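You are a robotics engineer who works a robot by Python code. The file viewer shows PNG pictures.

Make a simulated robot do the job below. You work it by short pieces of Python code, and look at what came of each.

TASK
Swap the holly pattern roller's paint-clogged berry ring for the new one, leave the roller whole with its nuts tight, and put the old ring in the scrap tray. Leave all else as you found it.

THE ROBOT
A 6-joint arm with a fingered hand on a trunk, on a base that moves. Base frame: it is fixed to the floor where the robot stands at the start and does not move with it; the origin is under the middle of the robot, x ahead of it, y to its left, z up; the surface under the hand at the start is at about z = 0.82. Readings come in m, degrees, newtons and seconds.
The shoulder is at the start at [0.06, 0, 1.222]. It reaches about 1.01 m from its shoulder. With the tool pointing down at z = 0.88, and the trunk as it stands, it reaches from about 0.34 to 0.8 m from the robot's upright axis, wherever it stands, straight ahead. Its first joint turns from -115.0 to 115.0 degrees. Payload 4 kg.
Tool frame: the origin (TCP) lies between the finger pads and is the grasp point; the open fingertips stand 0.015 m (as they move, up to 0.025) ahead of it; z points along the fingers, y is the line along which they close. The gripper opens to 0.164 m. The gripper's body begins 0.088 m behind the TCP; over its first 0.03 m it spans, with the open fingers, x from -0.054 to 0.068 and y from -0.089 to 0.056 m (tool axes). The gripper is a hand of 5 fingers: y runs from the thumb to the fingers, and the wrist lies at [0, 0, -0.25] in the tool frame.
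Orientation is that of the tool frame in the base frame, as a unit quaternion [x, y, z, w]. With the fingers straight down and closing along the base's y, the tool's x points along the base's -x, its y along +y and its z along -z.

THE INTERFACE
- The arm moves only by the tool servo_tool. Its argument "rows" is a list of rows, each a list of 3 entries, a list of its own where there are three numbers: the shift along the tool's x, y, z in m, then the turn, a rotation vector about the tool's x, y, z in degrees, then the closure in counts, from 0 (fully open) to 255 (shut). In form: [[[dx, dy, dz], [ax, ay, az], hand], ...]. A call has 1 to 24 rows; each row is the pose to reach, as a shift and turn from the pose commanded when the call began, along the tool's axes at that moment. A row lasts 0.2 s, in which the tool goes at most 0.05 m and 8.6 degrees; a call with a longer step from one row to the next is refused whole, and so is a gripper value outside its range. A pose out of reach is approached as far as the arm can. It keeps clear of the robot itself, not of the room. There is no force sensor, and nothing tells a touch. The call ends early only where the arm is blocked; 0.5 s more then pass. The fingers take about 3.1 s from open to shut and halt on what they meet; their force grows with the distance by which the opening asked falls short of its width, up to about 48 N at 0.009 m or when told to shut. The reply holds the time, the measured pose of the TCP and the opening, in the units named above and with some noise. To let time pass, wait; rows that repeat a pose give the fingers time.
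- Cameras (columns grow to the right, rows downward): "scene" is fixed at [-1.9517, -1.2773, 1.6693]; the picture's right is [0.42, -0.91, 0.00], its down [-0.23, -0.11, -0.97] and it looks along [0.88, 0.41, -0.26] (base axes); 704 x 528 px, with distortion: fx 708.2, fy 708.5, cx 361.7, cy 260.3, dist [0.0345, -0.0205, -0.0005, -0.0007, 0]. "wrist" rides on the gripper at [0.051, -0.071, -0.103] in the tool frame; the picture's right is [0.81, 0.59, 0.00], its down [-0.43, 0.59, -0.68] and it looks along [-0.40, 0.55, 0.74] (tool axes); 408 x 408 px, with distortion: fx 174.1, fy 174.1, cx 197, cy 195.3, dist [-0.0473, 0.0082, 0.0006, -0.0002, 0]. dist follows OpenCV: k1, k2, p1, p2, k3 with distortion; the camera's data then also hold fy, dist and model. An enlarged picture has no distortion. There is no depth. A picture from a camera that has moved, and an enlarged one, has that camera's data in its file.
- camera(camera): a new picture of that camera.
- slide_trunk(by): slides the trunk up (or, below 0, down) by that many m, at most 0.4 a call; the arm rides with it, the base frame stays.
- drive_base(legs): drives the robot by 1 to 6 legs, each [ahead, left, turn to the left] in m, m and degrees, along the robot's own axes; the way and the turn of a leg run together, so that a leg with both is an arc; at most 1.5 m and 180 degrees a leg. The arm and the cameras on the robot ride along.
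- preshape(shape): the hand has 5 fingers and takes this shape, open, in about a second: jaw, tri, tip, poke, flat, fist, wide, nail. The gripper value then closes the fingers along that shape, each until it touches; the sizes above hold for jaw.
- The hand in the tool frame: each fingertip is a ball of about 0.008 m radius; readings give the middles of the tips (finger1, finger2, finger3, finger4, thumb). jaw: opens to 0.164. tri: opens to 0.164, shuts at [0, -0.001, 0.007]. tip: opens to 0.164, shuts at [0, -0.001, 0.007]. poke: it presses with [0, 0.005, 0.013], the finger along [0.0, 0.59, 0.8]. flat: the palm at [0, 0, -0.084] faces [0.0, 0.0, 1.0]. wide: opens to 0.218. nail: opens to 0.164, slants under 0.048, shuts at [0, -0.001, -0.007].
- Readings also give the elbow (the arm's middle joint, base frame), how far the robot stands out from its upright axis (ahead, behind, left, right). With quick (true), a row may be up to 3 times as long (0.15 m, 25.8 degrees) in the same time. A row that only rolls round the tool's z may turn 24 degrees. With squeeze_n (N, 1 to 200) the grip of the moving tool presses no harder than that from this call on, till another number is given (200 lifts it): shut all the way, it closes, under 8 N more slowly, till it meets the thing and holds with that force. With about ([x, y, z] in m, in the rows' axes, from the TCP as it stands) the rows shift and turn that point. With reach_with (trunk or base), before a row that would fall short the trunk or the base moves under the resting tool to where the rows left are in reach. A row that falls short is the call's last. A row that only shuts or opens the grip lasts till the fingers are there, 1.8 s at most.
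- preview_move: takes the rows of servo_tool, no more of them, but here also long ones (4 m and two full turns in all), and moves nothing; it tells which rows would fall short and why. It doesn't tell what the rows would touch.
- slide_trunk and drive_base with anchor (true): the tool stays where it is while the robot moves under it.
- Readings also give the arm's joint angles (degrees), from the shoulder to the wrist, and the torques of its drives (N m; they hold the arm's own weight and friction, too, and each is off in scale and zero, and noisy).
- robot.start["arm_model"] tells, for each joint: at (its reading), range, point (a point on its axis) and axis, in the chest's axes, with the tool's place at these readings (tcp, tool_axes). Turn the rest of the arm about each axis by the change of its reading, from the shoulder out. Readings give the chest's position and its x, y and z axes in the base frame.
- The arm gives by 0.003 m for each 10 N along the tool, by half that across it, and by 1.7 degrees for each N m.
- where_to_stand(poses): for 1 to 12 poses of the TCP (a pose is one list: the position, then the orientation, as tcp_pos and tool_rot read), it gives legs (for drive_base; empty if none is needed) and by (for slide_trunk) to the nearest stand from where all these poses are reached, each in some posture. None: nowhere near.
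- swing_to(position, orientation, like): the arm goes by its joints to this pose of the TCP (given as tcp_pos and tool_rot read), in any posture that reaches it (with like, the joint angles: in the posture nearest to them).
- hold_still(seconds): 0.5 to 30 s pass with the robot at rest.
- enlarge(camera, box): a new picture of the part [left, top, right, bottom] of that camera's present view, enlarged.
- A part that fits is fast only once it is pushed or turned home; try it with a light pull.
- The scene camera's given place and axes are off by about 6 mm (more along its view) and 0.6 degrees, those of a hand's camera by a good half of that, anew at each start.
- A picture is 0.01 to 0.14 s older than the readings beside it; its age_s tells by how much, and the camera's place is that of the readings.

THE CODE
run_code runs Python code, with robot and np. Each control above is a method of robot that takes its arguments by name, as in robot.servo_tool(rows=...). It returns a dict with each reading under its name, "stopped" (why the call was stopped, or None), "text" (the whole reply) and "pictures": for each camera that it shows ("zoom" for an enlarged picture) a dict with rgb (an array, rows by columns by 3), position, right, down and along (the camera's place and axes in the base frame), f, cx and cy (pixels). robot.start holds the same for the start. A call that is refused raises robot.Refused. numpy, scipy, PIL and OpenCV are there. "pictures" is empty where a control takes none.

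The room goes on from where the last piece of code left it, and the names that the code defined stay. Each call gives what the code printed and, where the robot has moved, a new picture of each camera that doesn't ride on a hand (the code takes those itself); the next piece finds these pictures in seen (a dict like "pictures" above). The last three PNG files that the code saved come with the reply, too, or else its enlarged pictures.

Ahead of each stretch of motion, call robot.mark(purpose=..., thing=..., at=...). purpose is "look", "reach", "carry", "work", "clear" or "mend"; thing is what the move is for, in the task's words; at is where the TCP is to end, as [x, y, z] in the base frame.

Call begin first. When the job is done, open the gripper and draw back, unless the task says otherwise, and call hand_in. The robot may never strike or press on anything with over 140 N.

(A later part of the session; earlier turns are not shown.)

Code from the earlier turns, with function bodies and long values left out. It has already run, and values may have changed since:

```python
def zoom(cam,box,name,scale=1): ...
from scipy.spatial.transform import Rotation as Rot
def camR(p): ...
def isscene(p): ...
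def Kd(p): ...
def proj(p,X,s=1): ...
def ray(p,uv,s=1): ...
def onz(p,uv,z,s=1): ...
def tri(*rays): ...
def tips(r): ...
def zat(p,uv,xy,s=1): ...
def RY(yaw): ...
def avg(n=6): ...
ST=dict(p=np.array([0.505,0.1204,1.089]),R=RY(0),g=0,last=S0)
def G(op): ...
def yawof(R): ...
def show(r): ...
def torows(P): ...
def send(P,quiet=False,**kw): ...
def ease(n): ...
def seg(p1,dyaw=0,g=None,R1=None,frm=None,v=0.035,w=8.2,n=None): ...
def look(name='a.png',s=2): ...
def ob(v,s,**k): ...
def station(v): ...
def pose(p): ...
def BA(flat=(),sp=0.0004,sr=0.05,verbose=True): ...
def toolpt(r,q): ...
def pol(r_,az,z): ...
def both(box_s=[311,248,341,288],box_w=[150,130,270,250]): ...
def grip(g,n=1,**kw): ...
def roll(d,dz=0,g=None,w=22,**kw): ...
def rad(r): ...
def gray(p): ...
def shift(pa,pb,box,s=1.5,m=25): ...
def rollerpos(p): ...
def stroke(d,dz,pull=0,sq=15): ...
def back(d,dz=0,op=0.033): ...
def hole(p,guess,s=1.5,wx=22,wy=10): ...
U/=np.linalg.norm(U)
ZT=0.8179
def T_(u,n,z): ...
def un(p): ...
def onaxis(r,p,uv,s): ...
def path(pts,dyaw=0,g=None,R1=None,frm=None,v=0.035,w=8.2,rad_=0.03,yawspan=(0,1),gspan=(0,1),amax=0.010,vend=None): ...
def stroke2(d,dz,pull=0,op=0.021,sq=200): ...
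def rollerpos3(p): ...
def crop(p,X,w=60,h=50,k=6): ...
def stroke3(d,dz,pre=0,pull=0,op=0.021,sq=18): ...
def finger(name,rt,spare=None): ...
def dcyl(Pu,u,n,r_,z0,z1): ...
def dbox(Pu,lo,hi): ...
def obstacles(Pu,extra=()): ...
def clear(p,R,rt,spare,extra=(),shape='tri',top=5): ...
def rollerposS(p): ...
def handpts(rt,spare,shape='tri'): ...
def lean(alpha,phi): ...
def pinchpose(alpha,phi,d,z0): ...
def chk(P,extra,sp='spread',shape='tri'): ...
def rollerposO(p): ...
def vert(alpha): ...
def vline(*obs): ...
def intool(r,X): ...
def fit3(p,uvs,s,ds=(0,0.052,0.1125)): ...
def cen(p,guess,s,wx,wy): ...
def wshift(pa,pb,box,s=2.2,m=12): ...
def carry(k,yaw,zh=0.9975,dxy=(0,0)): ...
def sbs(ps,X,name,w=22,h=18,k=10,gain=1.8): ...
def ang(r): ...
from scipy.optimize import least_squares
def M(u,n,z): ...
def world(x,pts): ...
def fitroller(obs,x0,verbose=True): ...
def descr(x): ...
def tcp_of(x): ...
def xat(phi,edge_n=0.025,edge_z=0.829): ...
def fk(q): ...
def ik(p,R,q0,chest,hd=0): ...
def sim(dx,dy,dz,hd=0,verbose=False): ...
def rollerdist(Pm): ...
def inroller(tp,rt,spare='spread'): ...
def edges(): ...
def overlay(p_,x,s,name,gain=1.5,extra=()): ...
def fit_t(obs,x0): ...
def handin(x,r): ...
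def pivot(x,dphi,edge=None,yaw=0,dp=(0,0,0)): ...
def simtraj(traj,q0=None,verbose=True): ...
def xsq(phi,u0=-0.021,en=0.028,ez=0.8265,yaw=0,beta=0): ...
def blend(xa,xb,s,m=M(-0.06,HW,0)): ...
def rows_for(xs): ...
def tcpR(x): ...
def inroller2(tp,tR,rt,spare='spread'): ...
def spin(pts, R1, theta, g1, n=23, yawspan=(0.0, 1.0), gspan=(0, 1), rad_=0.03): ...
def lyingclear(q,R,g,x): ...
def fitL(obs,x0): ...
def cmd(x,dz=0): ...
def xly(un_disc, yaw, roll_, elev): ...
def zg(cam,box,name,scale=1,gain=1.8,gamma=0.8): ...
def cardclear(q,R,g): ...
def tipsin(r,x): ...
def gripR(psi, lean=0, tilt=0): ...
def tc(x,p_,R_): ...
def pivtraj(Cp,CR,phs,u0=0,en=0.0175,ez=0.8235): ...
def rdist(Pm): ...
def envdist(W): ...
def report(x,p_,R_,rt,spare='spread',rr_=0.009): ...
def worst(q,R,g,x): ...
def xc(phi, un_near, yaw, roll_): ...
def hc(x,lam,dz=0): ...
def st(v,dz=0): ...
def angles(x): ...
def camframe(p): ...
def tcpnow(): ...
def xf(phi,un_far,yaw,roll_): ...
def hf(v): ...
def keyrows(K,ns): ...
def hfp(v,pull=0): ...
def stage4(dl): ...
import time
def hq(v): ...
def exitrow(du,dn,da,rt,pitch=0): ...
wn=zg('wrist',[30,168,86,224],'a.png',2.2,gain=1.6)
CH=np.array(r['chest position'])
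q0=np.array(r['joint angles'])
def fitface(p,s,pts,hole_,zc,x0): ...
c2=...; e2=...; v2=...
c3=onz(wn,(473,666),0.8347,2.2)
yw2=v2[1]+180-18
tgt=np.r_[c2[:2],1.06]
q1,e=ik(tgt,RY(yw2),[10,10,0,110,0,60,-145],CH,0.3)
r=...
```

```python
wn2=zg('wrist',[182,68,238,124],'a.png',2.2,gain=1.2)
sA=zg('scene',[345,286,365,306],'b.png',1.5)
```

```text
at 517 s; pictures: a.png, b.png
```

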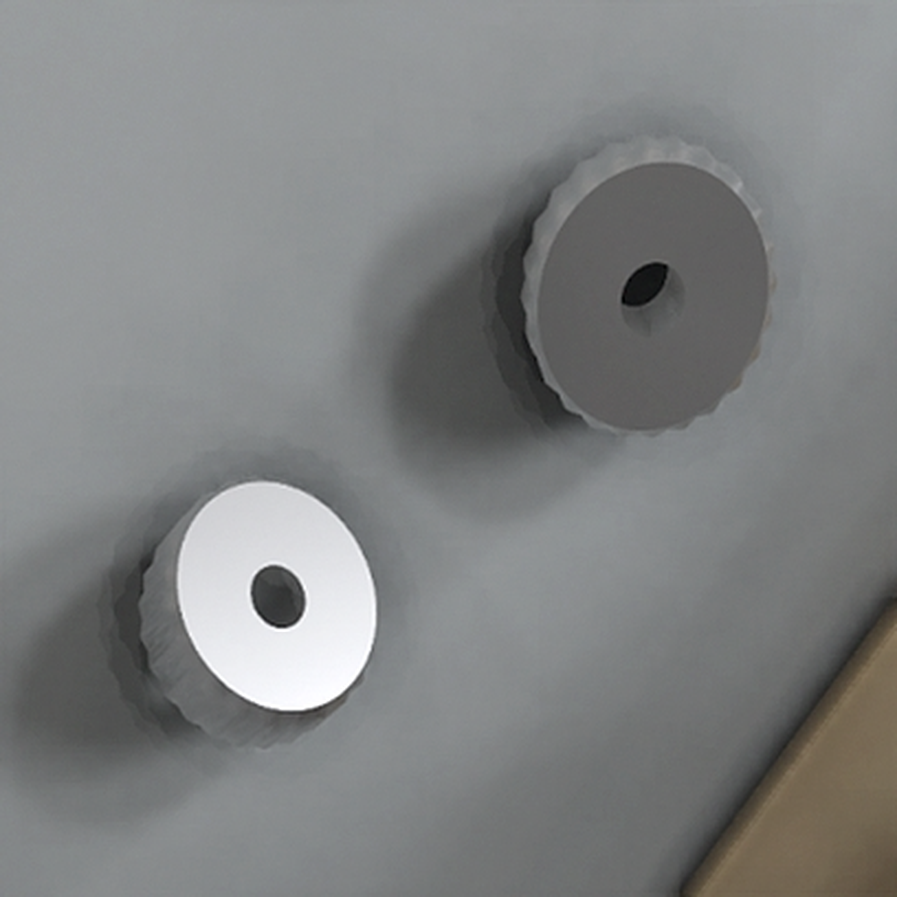

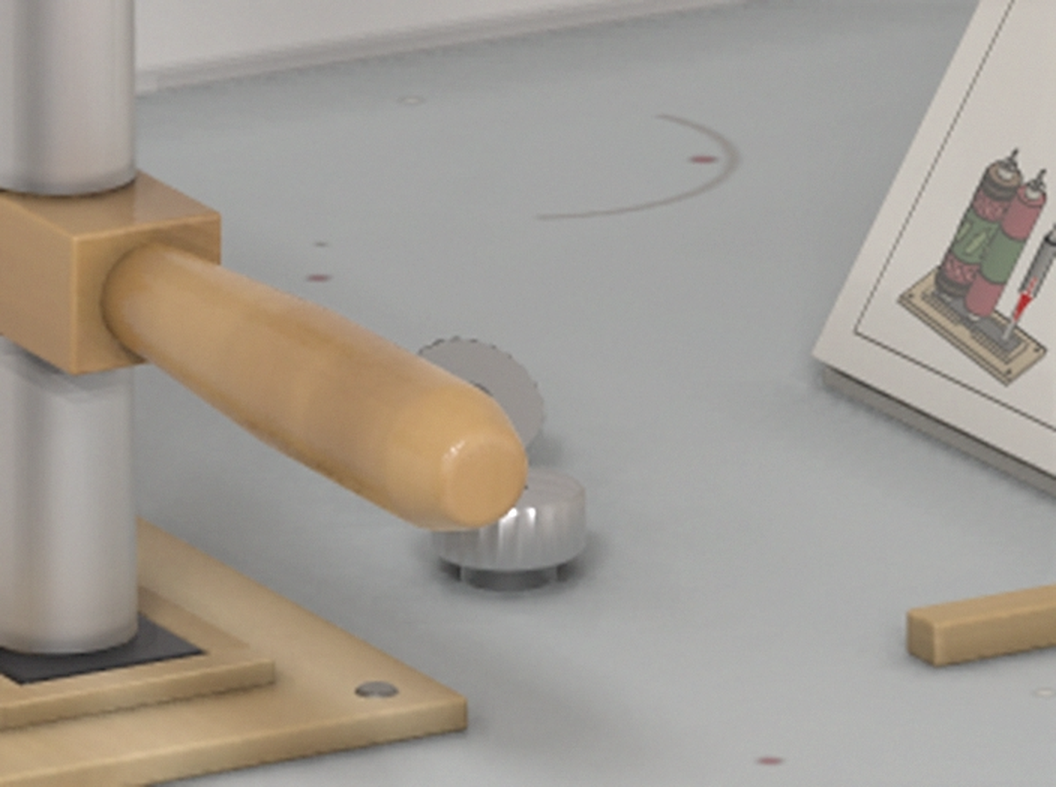

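```python
c2b,v2b,e2=fitface(wn2,2.2,[(262,481),(177,585),(300,711),(376,610),(205,505),(345,525),(215,665),(352,690)],(278,597),ZT+0.0175,[45,-125,11.7])
print(np.round(un(c2b)*1000,1),v2b,e2); X_,e_=tri(ray(wn,(486,342),2.2),ray(wn2,(278,597),2.2)); print(np.round(un(X_)*1000,1),e_)
c3b=onz(wn2,(653,297),0.8347,2.2); print(np.round(un(c3b)*1000,1))
d2=np.array([np.cos(np.radians(v2b[1])),np.sin(np.radians(v2b[1])),0])
OFFT=np.array([0,0.0003,0.0017])
pa=np.r_[(c2b+d2*(0.009-0.030))[:2],ZT+0.028+0.007]
P=path([pa+[0,0,0.06]-OFFT,pa+[0,0,0.020]-OFFT],g=G(0.044),v=0.03,gspan=(0,0.75),amax=0.008)
EXR=[('bar',lambda Pu:dbox(Pu,[-0.13,-0.017,0.962],[0.02,0.017,0.985])),('pat',lambda Pu:dcyl(Pu,0,0,0.0265,0.83,0.952))]
print(len(P),chk(P,EXR,shape='jaw'))
robot.mark(purpose='mend',thing='thumb nut',at=[float(v) for v in pa])
r=send(P); print(rad(r))
wn3=zg('wrist',[150,120,260,230],'a.png',2.2,gain=1.2)
```

```text
[-44.6 115.4 835.4] [  46.0856 -128.6147   12.4841] [ 0.1 -0.  -0.   0.  -0.2  0.4 -0.6  0.3]
[-43.7 115.4 832.7] [0.0005, 0.0005]
[-90.1  97.2 834.7]
10 [((28.4, 'f2', 'bar'), 3), ((29.8, 'f2', 'ink'), 6), ((29.9, 'f2', 'bar'), 4), ((30.0, 'f2', 'ink'), 7), ((30.0, 'f2', 'ink'), 8)]
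t 519.4 stop None tcp [0.5395, -0.0716, 0.8722] err mm [ 0.5 -0.5  1. ] rot err [ 0.14 -0.08  0.03] open 0.054
  j [8.2, 40.4, 0.0, 111.8, 0.5, 27.7, -131.2] tq [0.73, -20.84, 0.72, -4.44, 0.12, -0.13, -0.05]
(array([32.1, 32.1, 33.4, 32.3, 39.4]), array([7.7, 7. , 7. , 7. , 7. ]))
at 519 s; pictures: scene, a.png
```

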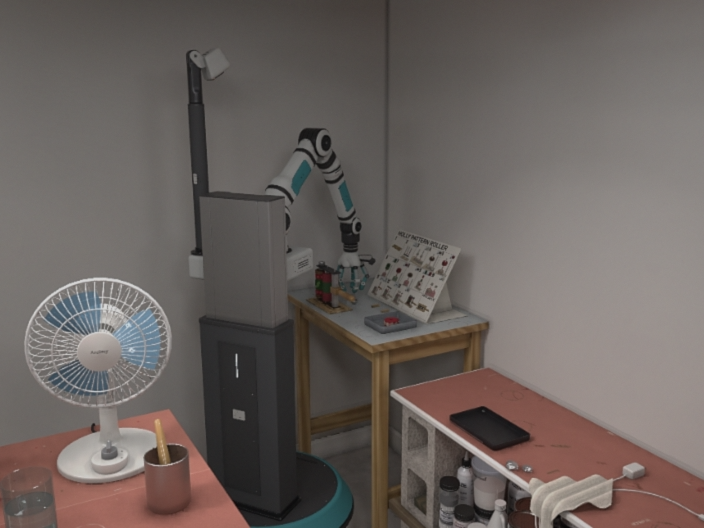

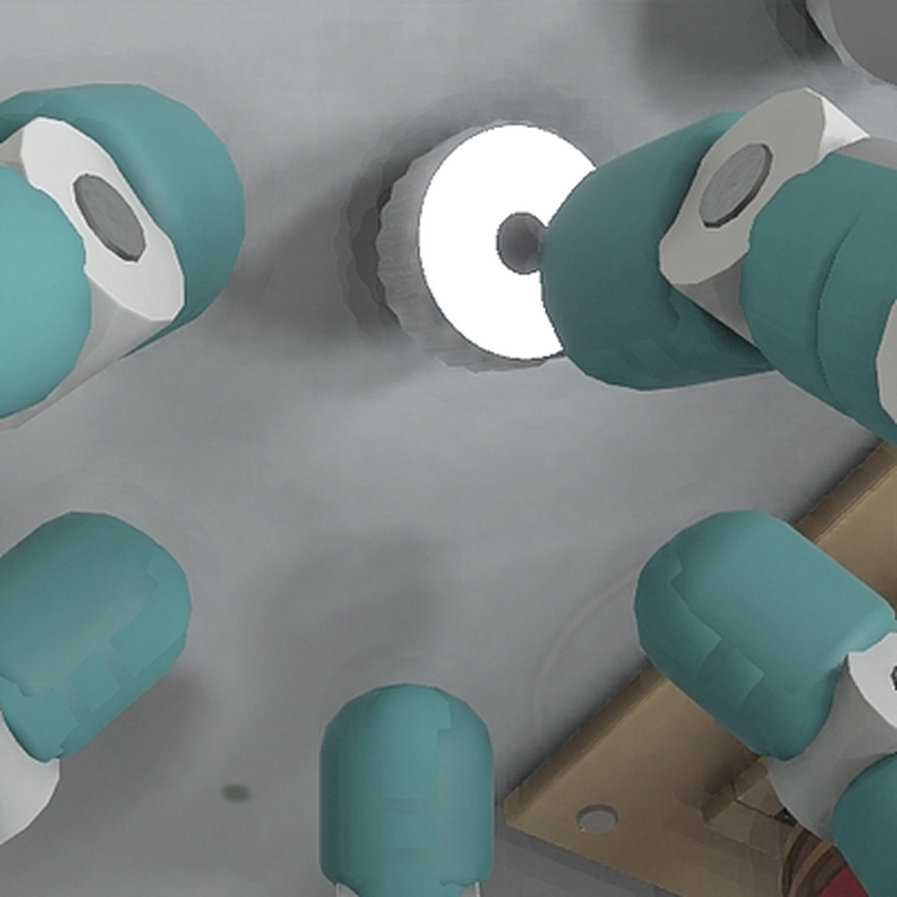

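```python
c2c=onz(wn3,(524,243),ZT+0.0168,2.2); print(np.round(un(c2c)*1000,1),intool(r,c2c),np.round(Rot.from_quat(r['tool_rot']).inv().apply(d2),2))
OFFT=np.array(r['tcp_pos'])-ST['p']; OFFT[2]=0.0012
pa=np.r_[(c2c+d2*(0.008-0.030))[:2],ZT+0.028+0.007]-OFFT; pb=pa-d2*0.017
P=path([pa,pb],v=0.007,rad_=0.004,amax=0.004)
robot.mark(purpose='mend',thing='thumb nut',at=[float(v) for v in pb+OFFT])
r=send(P); print(rad(r))
time.sleep(0.8)
wn3=zg('wrist',[150,120,260,230],'a.png',2.2,gain=1.2); sA=zg('scene',[345,286,365,306],'b.png',1.5)
```

```text
[-44.8 114.1 834.7] [20.5 -4.9 37.4] [ 0.94 -0.33 -0.  ]
t 521.1 stop None tcp [0.5496, -0.0561, 0.8528] err mm [ 0.9 -0.4  1.1] rot err [ 0.14 -0.08  0.03] open 0.0437
  j [6.2, 43.9, 0.0, 109.5, 0.4, 26.6, -129.2] tq [0.46, -21.27, 0.89, -4.81, 0.29, -0.1, -0.12]
(array([28.6, 29.8, 29.9, 28.7, 30. ]), array([5.7, 6. , 6.4, 5.2, 6.9]))
at 521 s; pictures: scene, a.png, b.png
```

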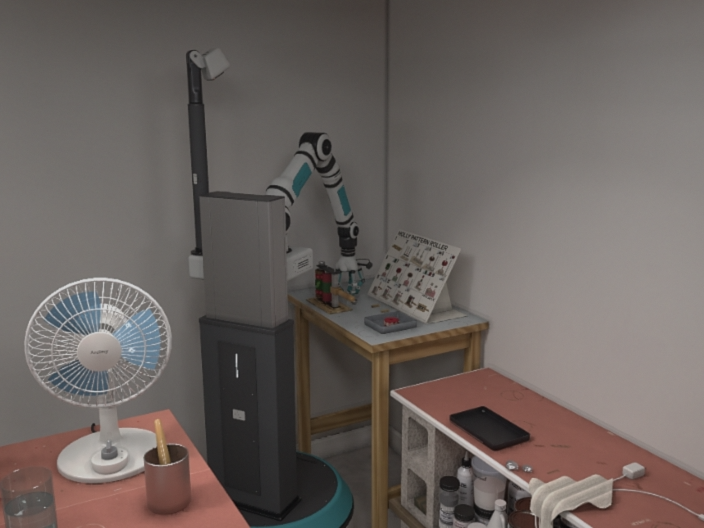

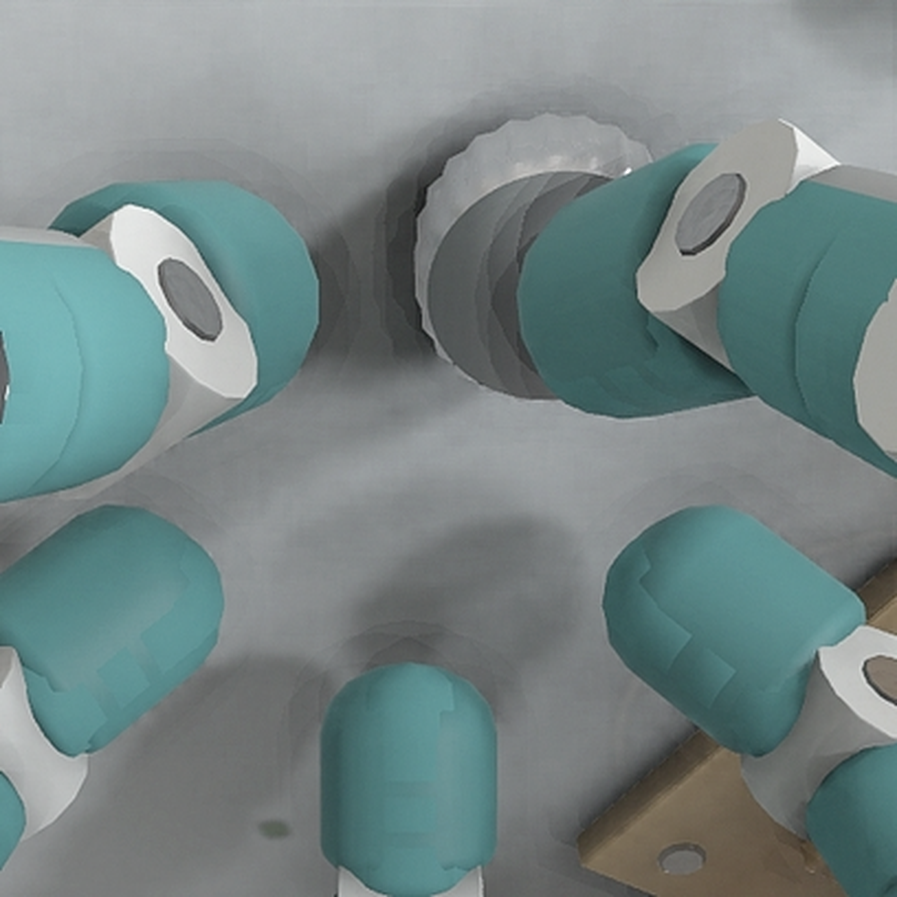

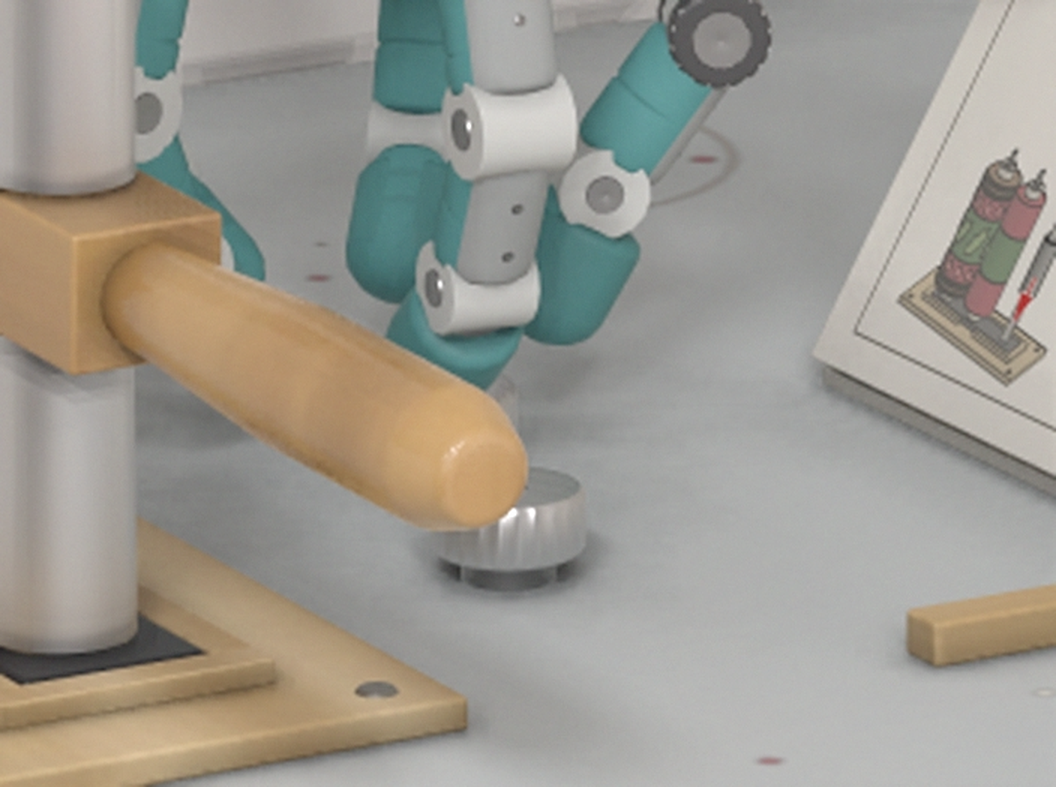

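```python
nut=onz(wn3,(552,285),0.8347,2.2); print(np.round(un(nut)*1000,1))
hv=np.r_[nut[:2],0.8347+0.022]-OFFT
P=path([ST['p']+[0,0,0.006],hv],g=G(0.040),v=0.012,rad_=0.006,amax=0.006,gspan=(0.2,1))
robot.mark(purpose='reach',thing='thumb nut',at=[float(nut[0]),float(nut[1]),0.836])
r=send(P); print(rad(r))
a,b=both()
```

```text
[-32.2 116.1 834.7]
t 522.4 stop None tcp [0.5338, -0.0762, 0.8558] err mm [0.5 0.8 0.3] rot err [ 0.14 -0.08  0.03] open 0.0394
  j [8.9, 42.3, 0.0, 112.0, 0.5, 25.6, -132.0] tq [0.48, -19.98, 0.83, -4.74, 0.11, 0.02, -0.04]
(array([26. , 26.2, 26.2, 25.5, 26.4]), array([5.5, 4.7, 5.3, 4.3, 6.8]))
at 522 s; pictures: scene, a.png, b.png
```

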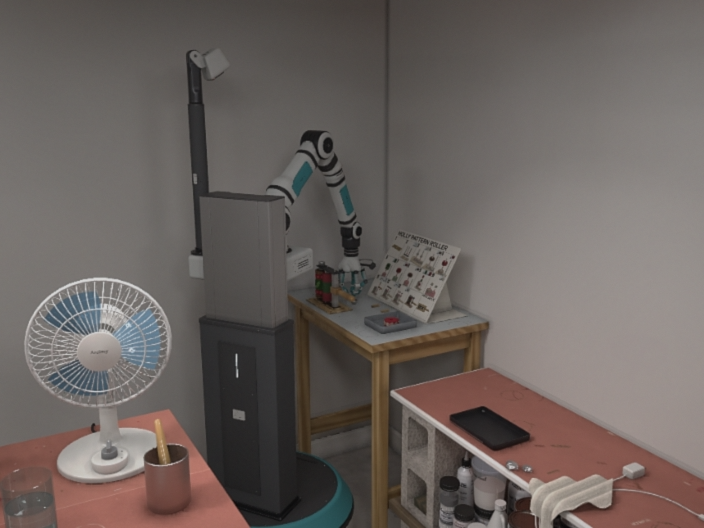

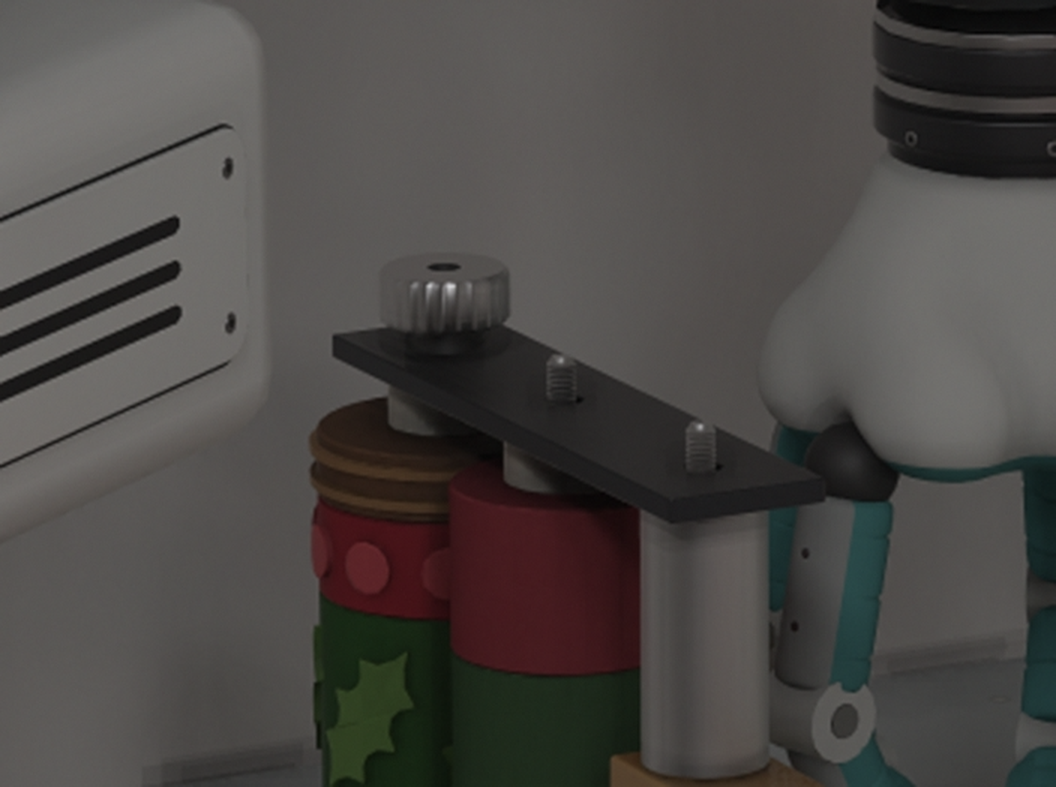

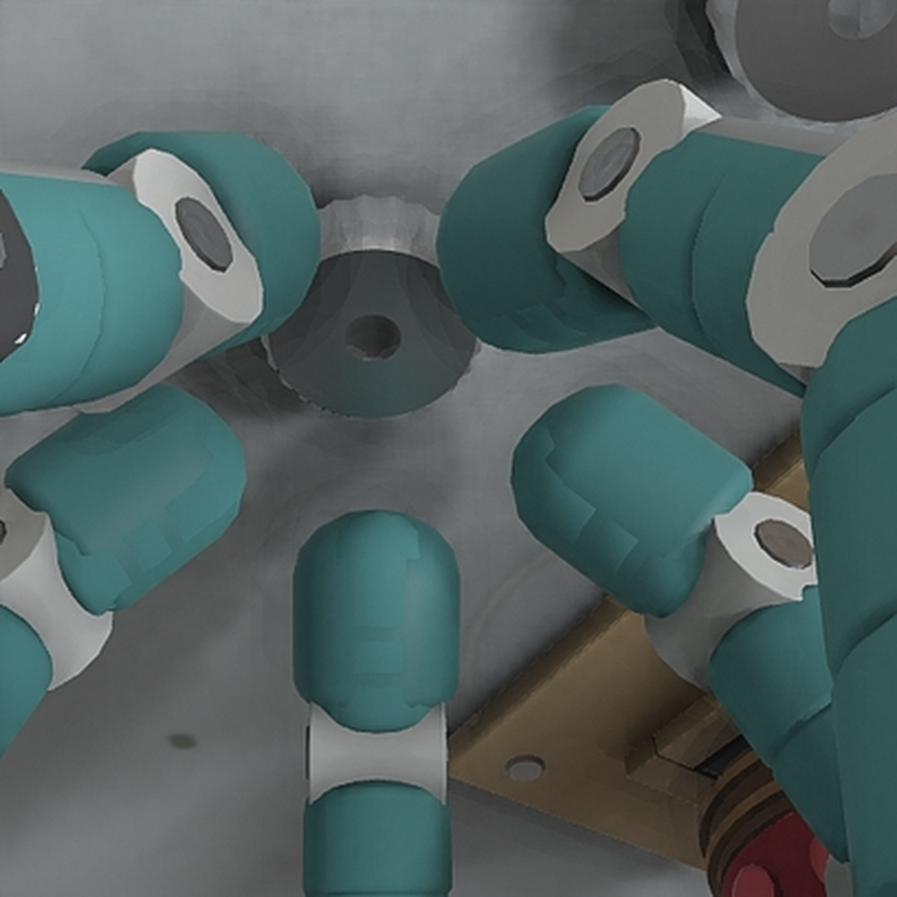

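```python
print('nut1 hole',hole(a,(444,267)),rollerpos(a)); A_bare=a
nut=onz(b,(373,337),0.8347,2.2); t_=intool(r,nut); print(t_)
d=Rot.from_quat(r['tool_rot']).apply([(t_[0]-1.0)/1000,(t_[1]-0.8)/1000,0]); d[2]=-(t_[2]-1.3)/1000
P=seg(ST['p']+d,v=0.008); P+=[(P[-1][0],P[-1][1],G(0.021))]
r=send(P,squeeze_n=18); print(rad(r),ang(r))
a,b=both()
```

```text
nut1 hole [443.3 266.9] {'pat': array([0.5 , 0.21, 0.81]), 'bar': array([1.14, 0.11, 0.76])}
[ 0.7 -0.5 21.1]
t 525.0 stop None tcp [0.5346, -0.0783, 0.835] err mm [ 0.3 -0.3 -0.7] rot err [ 0.14 -0.08  0.03] open 0.026
  j [9.1, 45.2, 0.0, 110.9, 0.5, 23.9, -132.2] tq [0.93, -21.25, 0.83, -4.21, 0.2, -0.09, -0.08]
(array([17.9, 18.4, 17.4, 17.7, 17.4]), array([5.7, 5.4, 5. , 4.8, 5.1])) [ 1.1 -2.6  4.6 -0.9 -0.3]
at 525 s; pictures: scene, a.png, b.png
```

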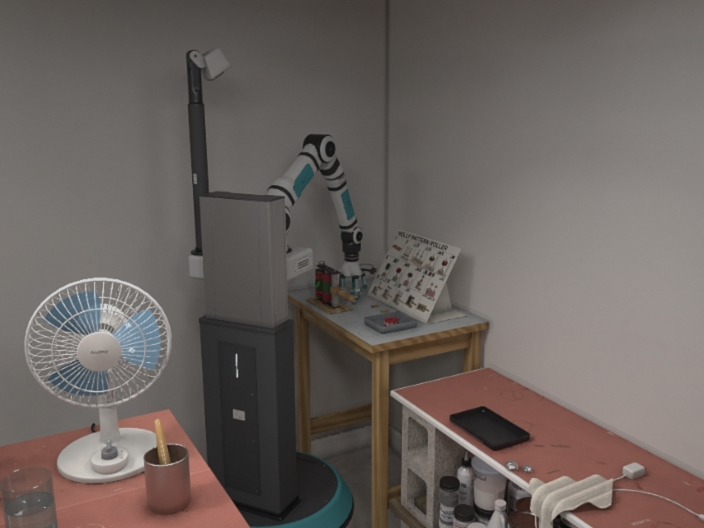

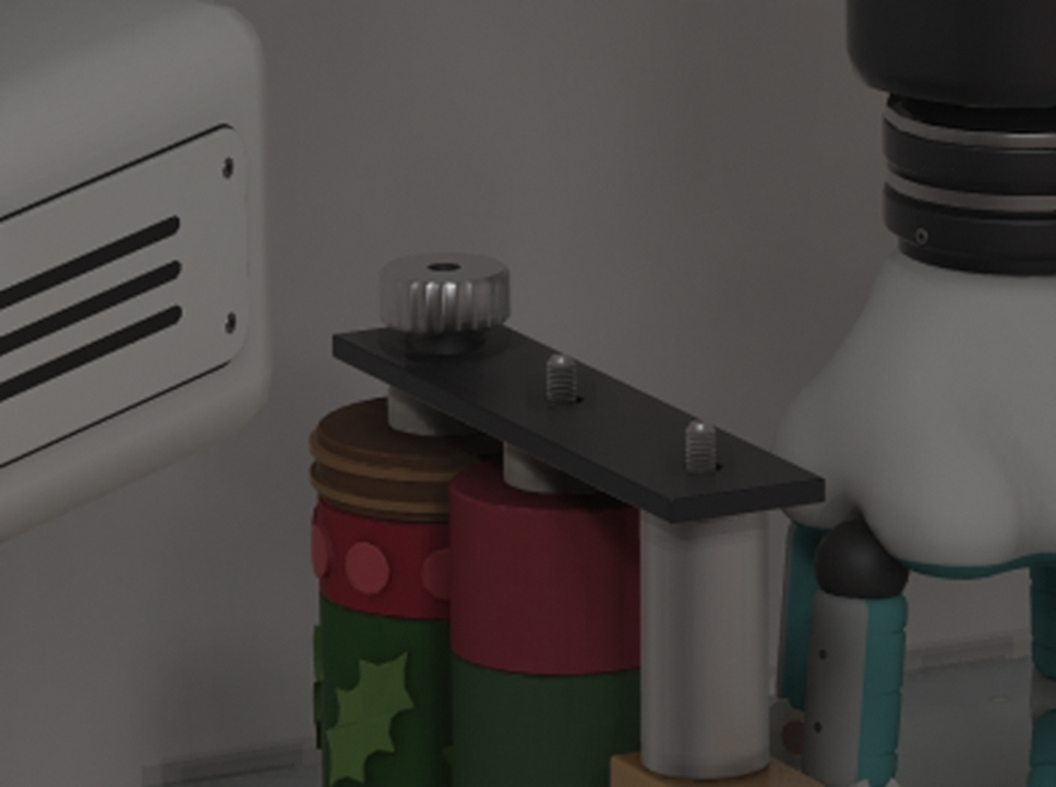

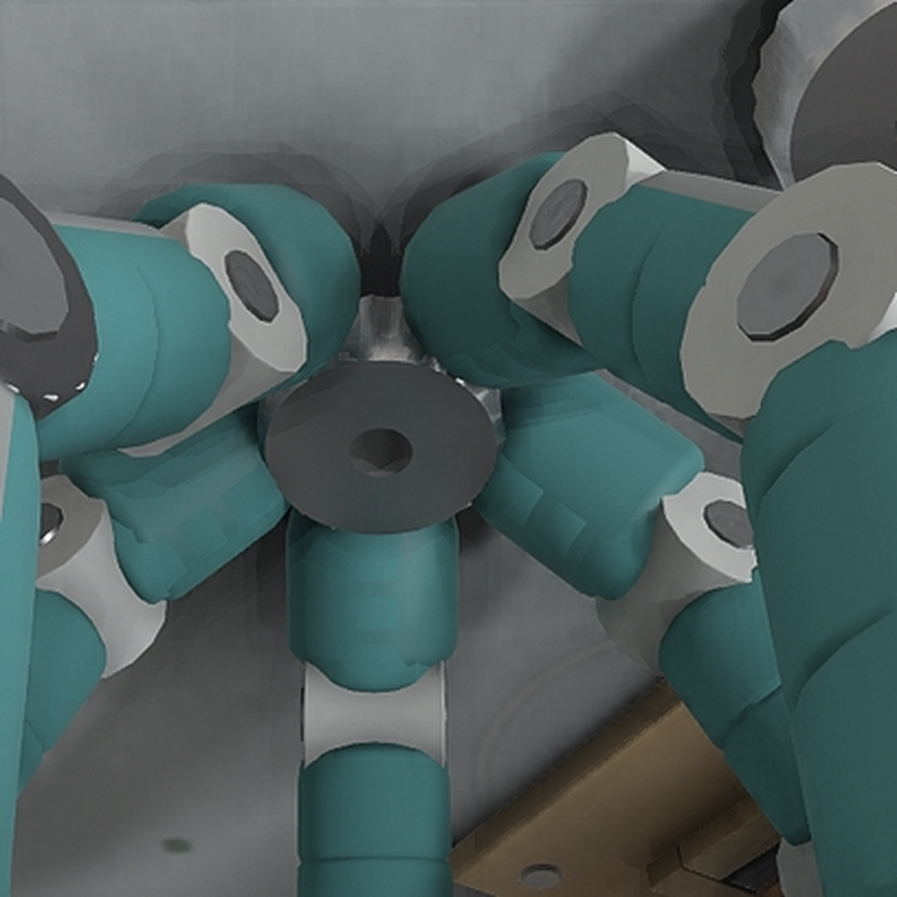

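```python
print(intool(r,onz(b,(381,451),0.8347,2.2)))
OFF=np.array([0.0003,0.0003,0.0012])
r=carry(2,72)
a=zg('scene',[311,248,341,288],'a.png',1.5,gain=1.6); b=zg('wrist',[150,130,270,250],'b.png',2.2,gain=1.4)
```

```text
[0.4 2.3 0.3]
14 [((31.6, 'f2', 'ink'), 0), ((37.4, 'f2', 'ink'), 1)]
t 528.5 stop None tcp [0.4283, -0.0251, 0.9987] err mm [1.2 1.1 1.2] rot err [ 0.09  0.07 -0.39] open 0.0258
  j [3.7, 10.8, 0.0, 134.5, 0.1, 34.8, -165.8] tq [1.07, -13.04, 0.81, -5.82, 0.2, -0.1, -0.1]
(array([18.5, 18.4, 16.8, 16. , 17.4]), array([5.3, 5.4, 5.2, 4.8, 5.1]))
at 529 s; pictures: scene, a.png, b.png
```

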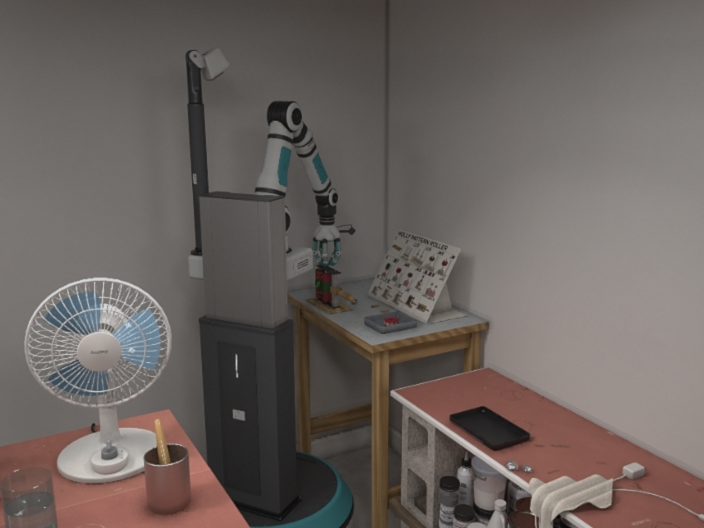

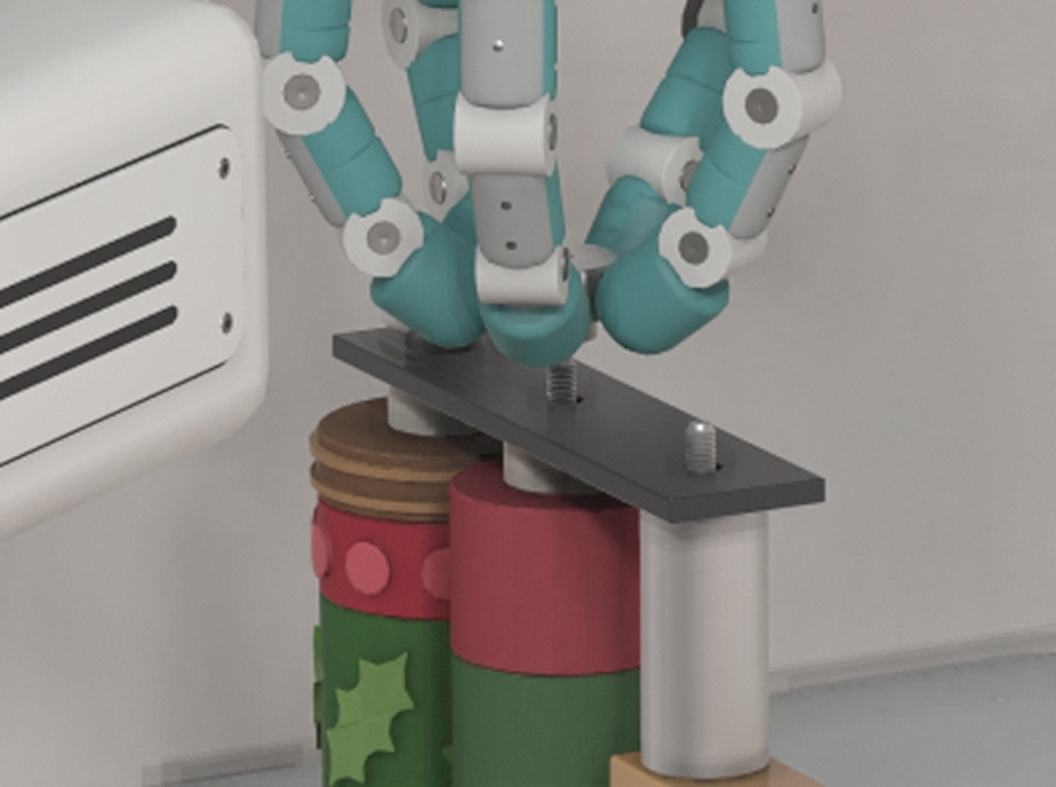

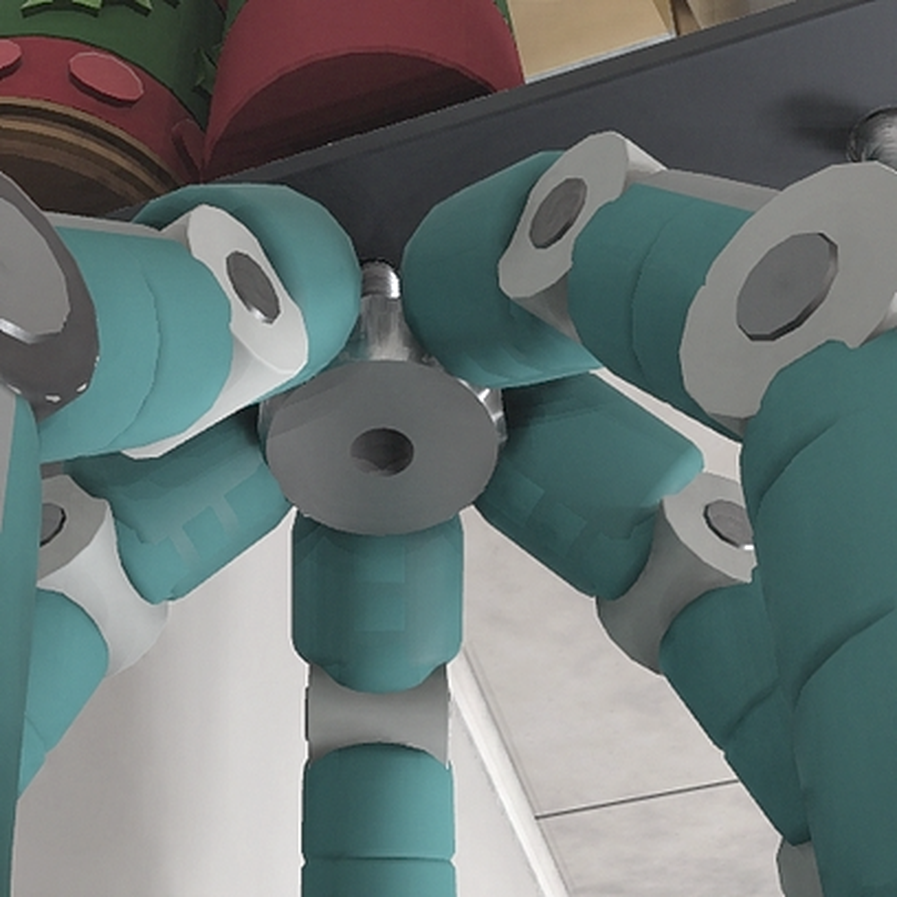

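```python
az=zg('scene',[321,258,333,270],'a.png',1.5,gain=1.8); bz=zg('wrist',[185,155,215,200],'b.png',2.2,gain=1.4)
print(az['f'],a['f'])
```

```text
11091.4 9299.5
at 529 s; pictures: a.png, b.png
```

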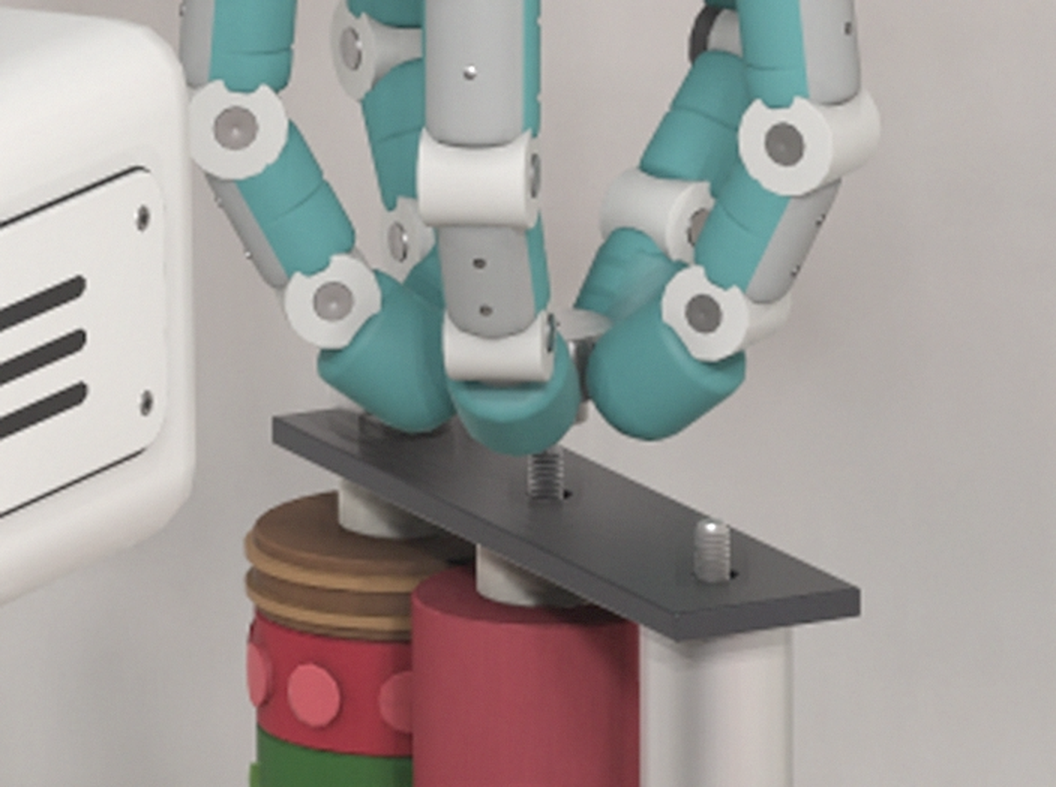

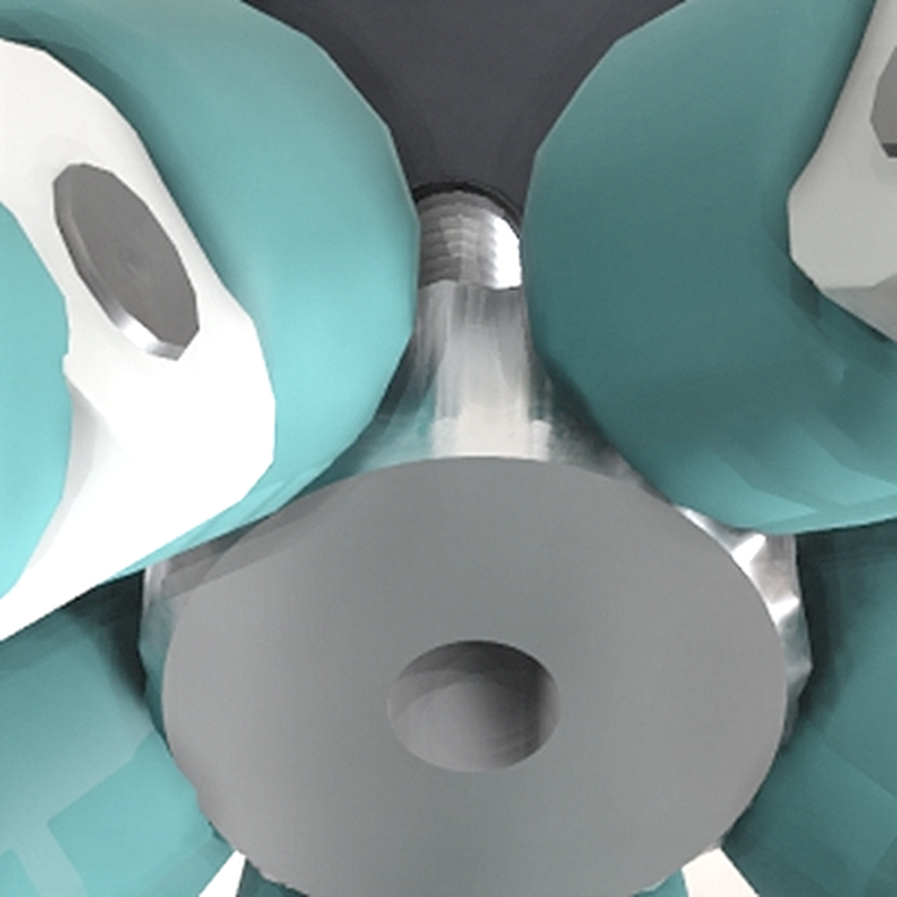

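```python
stud=vline((az,(545.5,475),1.5),(bz,(459,232),2.2)); nut=vline((az,(541.7,410),1.5),(bz,(474,706),2.2))
print(stud,nut,np.round((stud-nut)*1000,2))
print(np.round((onz(bz,(459,232),0.9675,2.2)-onz(bz,(474,706),r['tcp_pos'][2]-0.0003,2.2))*1000,2), r['tcp_pos'])
print(np.round(tri(ray(az,(541.7,324),1.5),ray(bz,(474,706),2.2))[0],4))
```

```text
[ 0.4271 -0.0265] [ 0.4268 -0.0261] [ 0.33 -0.4 ]
[  1.    -1.26 -30.9 ] [0.4283, -0.0251, 0.9987]
[ 0.4267 -0.0261  0.9979]
at 529 s; pictures: none, as the robot has not moved
```

```python
robot.mark(purpose='work',thing='thumb nut',at=[0.4271,-0.0265,0.988])
p1=ST['p']+[0.0005,-0.0006,0]
P=[(p1+[0,0,-dz],ST['R'],ST['g']) for dz in (0.0015,0.004,0.0065,0.009,0.0105)]
r=send(P); print(rad(r),ang(r))
az=zg('scene',[321,258,333,270],'a.png',1.5,gain=1.8); bz=zg('wrist',[185,155,215,200],'b.png',2.2,gain=1.4)
```

```text
t 529.9 stop None tcp [0.4293, -0.0265, 0.988] err mm [1.7 0.3 1. ] rot err [-0.07  0.09  0.18] open 0.0258
  j [3.9, 12.3, 0.0, 134.5, 0.1, 33.2, -166.4] tq [2.16, -12.06, 0.73, -4.37, -0.07, 0.13, -0.13]
(array([18.5, 18.4, 16.8, 17.8, 17.4]), array([5.3, 5.4, 5.2, 4.3, 5.1])) [-0.9 -2.6 -0.4 -1.  -0.3]
at 530 s; pictures: scene, a.png, b.png
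```

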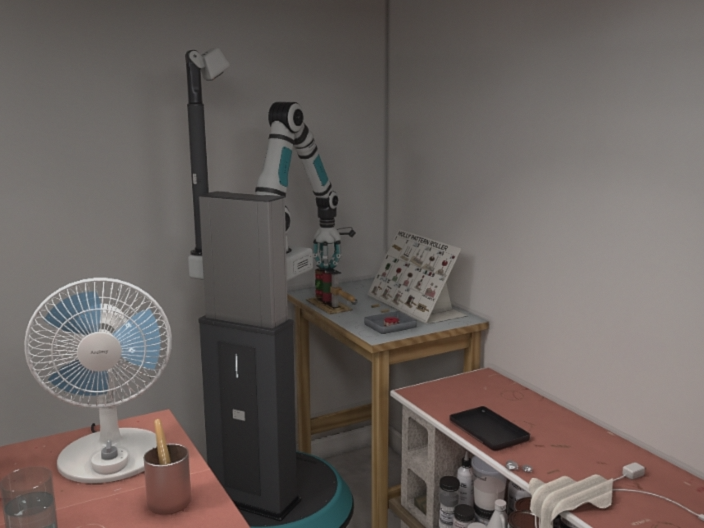

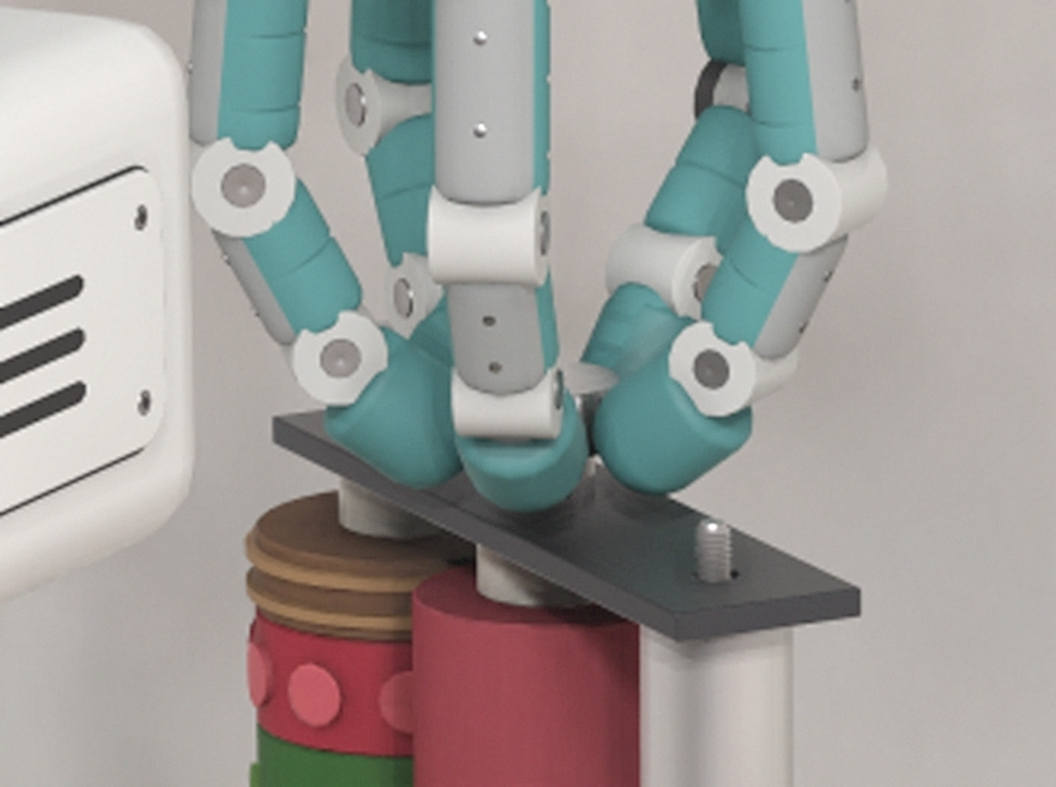

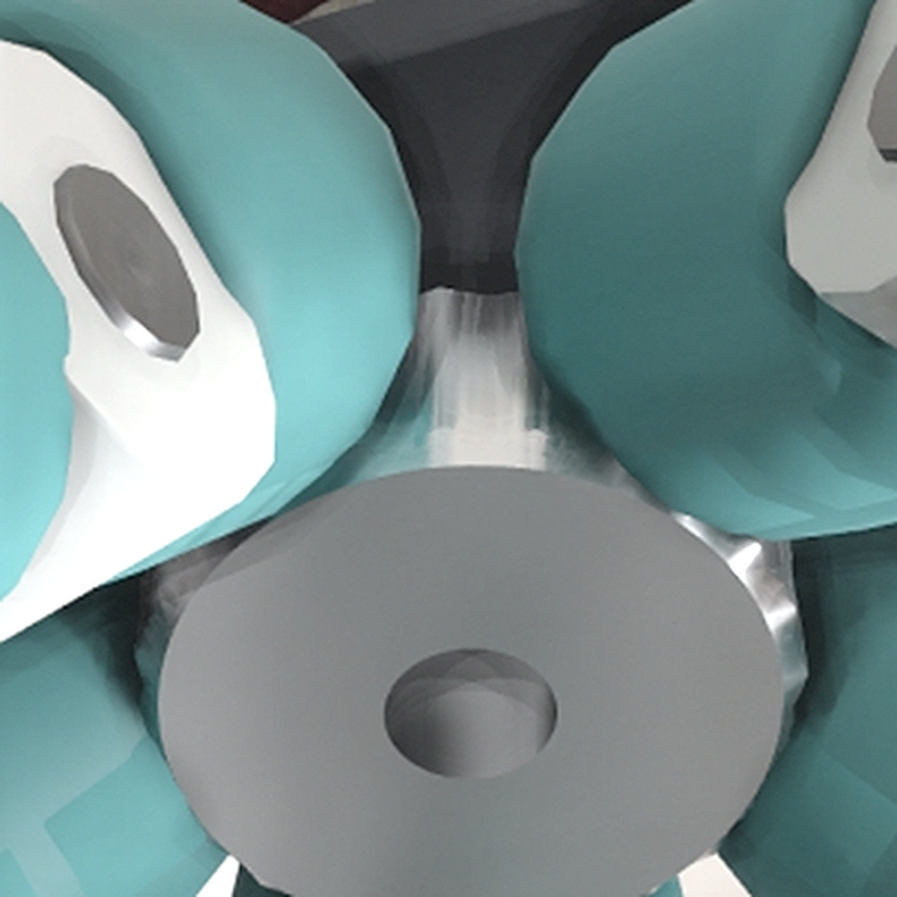

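```python
r=roll(-70,dz=-0.0003); print(rad(r),ang(r))
if abs(np.mean(ang(r)))<12:
    r=roll(-265,dz=-0.0009); print(rad(r),ang(r))
a=zg('scene',[311,248,341,288],'a.png',1.5,gain=1.6); b=zg('wrist',[150,130,270,250],'b.png',2.2,gain=1.4)
```

```text
t 531.3 stop None tcp [0.4295, -0.0267, 0.9879] err mm [1.9 0.1 1.2] rot err [ 0.12 -0.11 -0.28] open 0.0256
  j [3.9, 12.3, 0.0, 134.6, 0.1, 33.1, -96.0] tq [0.75, -11.82, 0.76, -3.62, 0.0, 0.37, -0.1]
(array([18.5, 18.4, 16.8, 17.8, 17.4]), array([5.3, 5.4, 5.2, 4.3, 5.1])) [-0.9 -2.6 -0.4 -1.  -0.3]
t 534.7 stop None tcp [0.4283, -0.0262, 0.988] err mm [0.7 0.6 2.2] rot err [ 0.14  0.33 -0.19] open 0.0263
  j [3.9, 12.5, 0.0, 134.5, 0.2, 33.2, 168.8] tq [1.84, -11.15, 0.78, -3.89, -0.13, 0.4, -0.05]
(array([18.5, 17.5, 16.8, 17.8, 17.4]), array([5.3, 4.5, 5.2, 4.3, 5.1])) [-0.9  1.5 -0.4 -1.  -0.3]
at 535 s; pictures: scene, a.png, b.png
```

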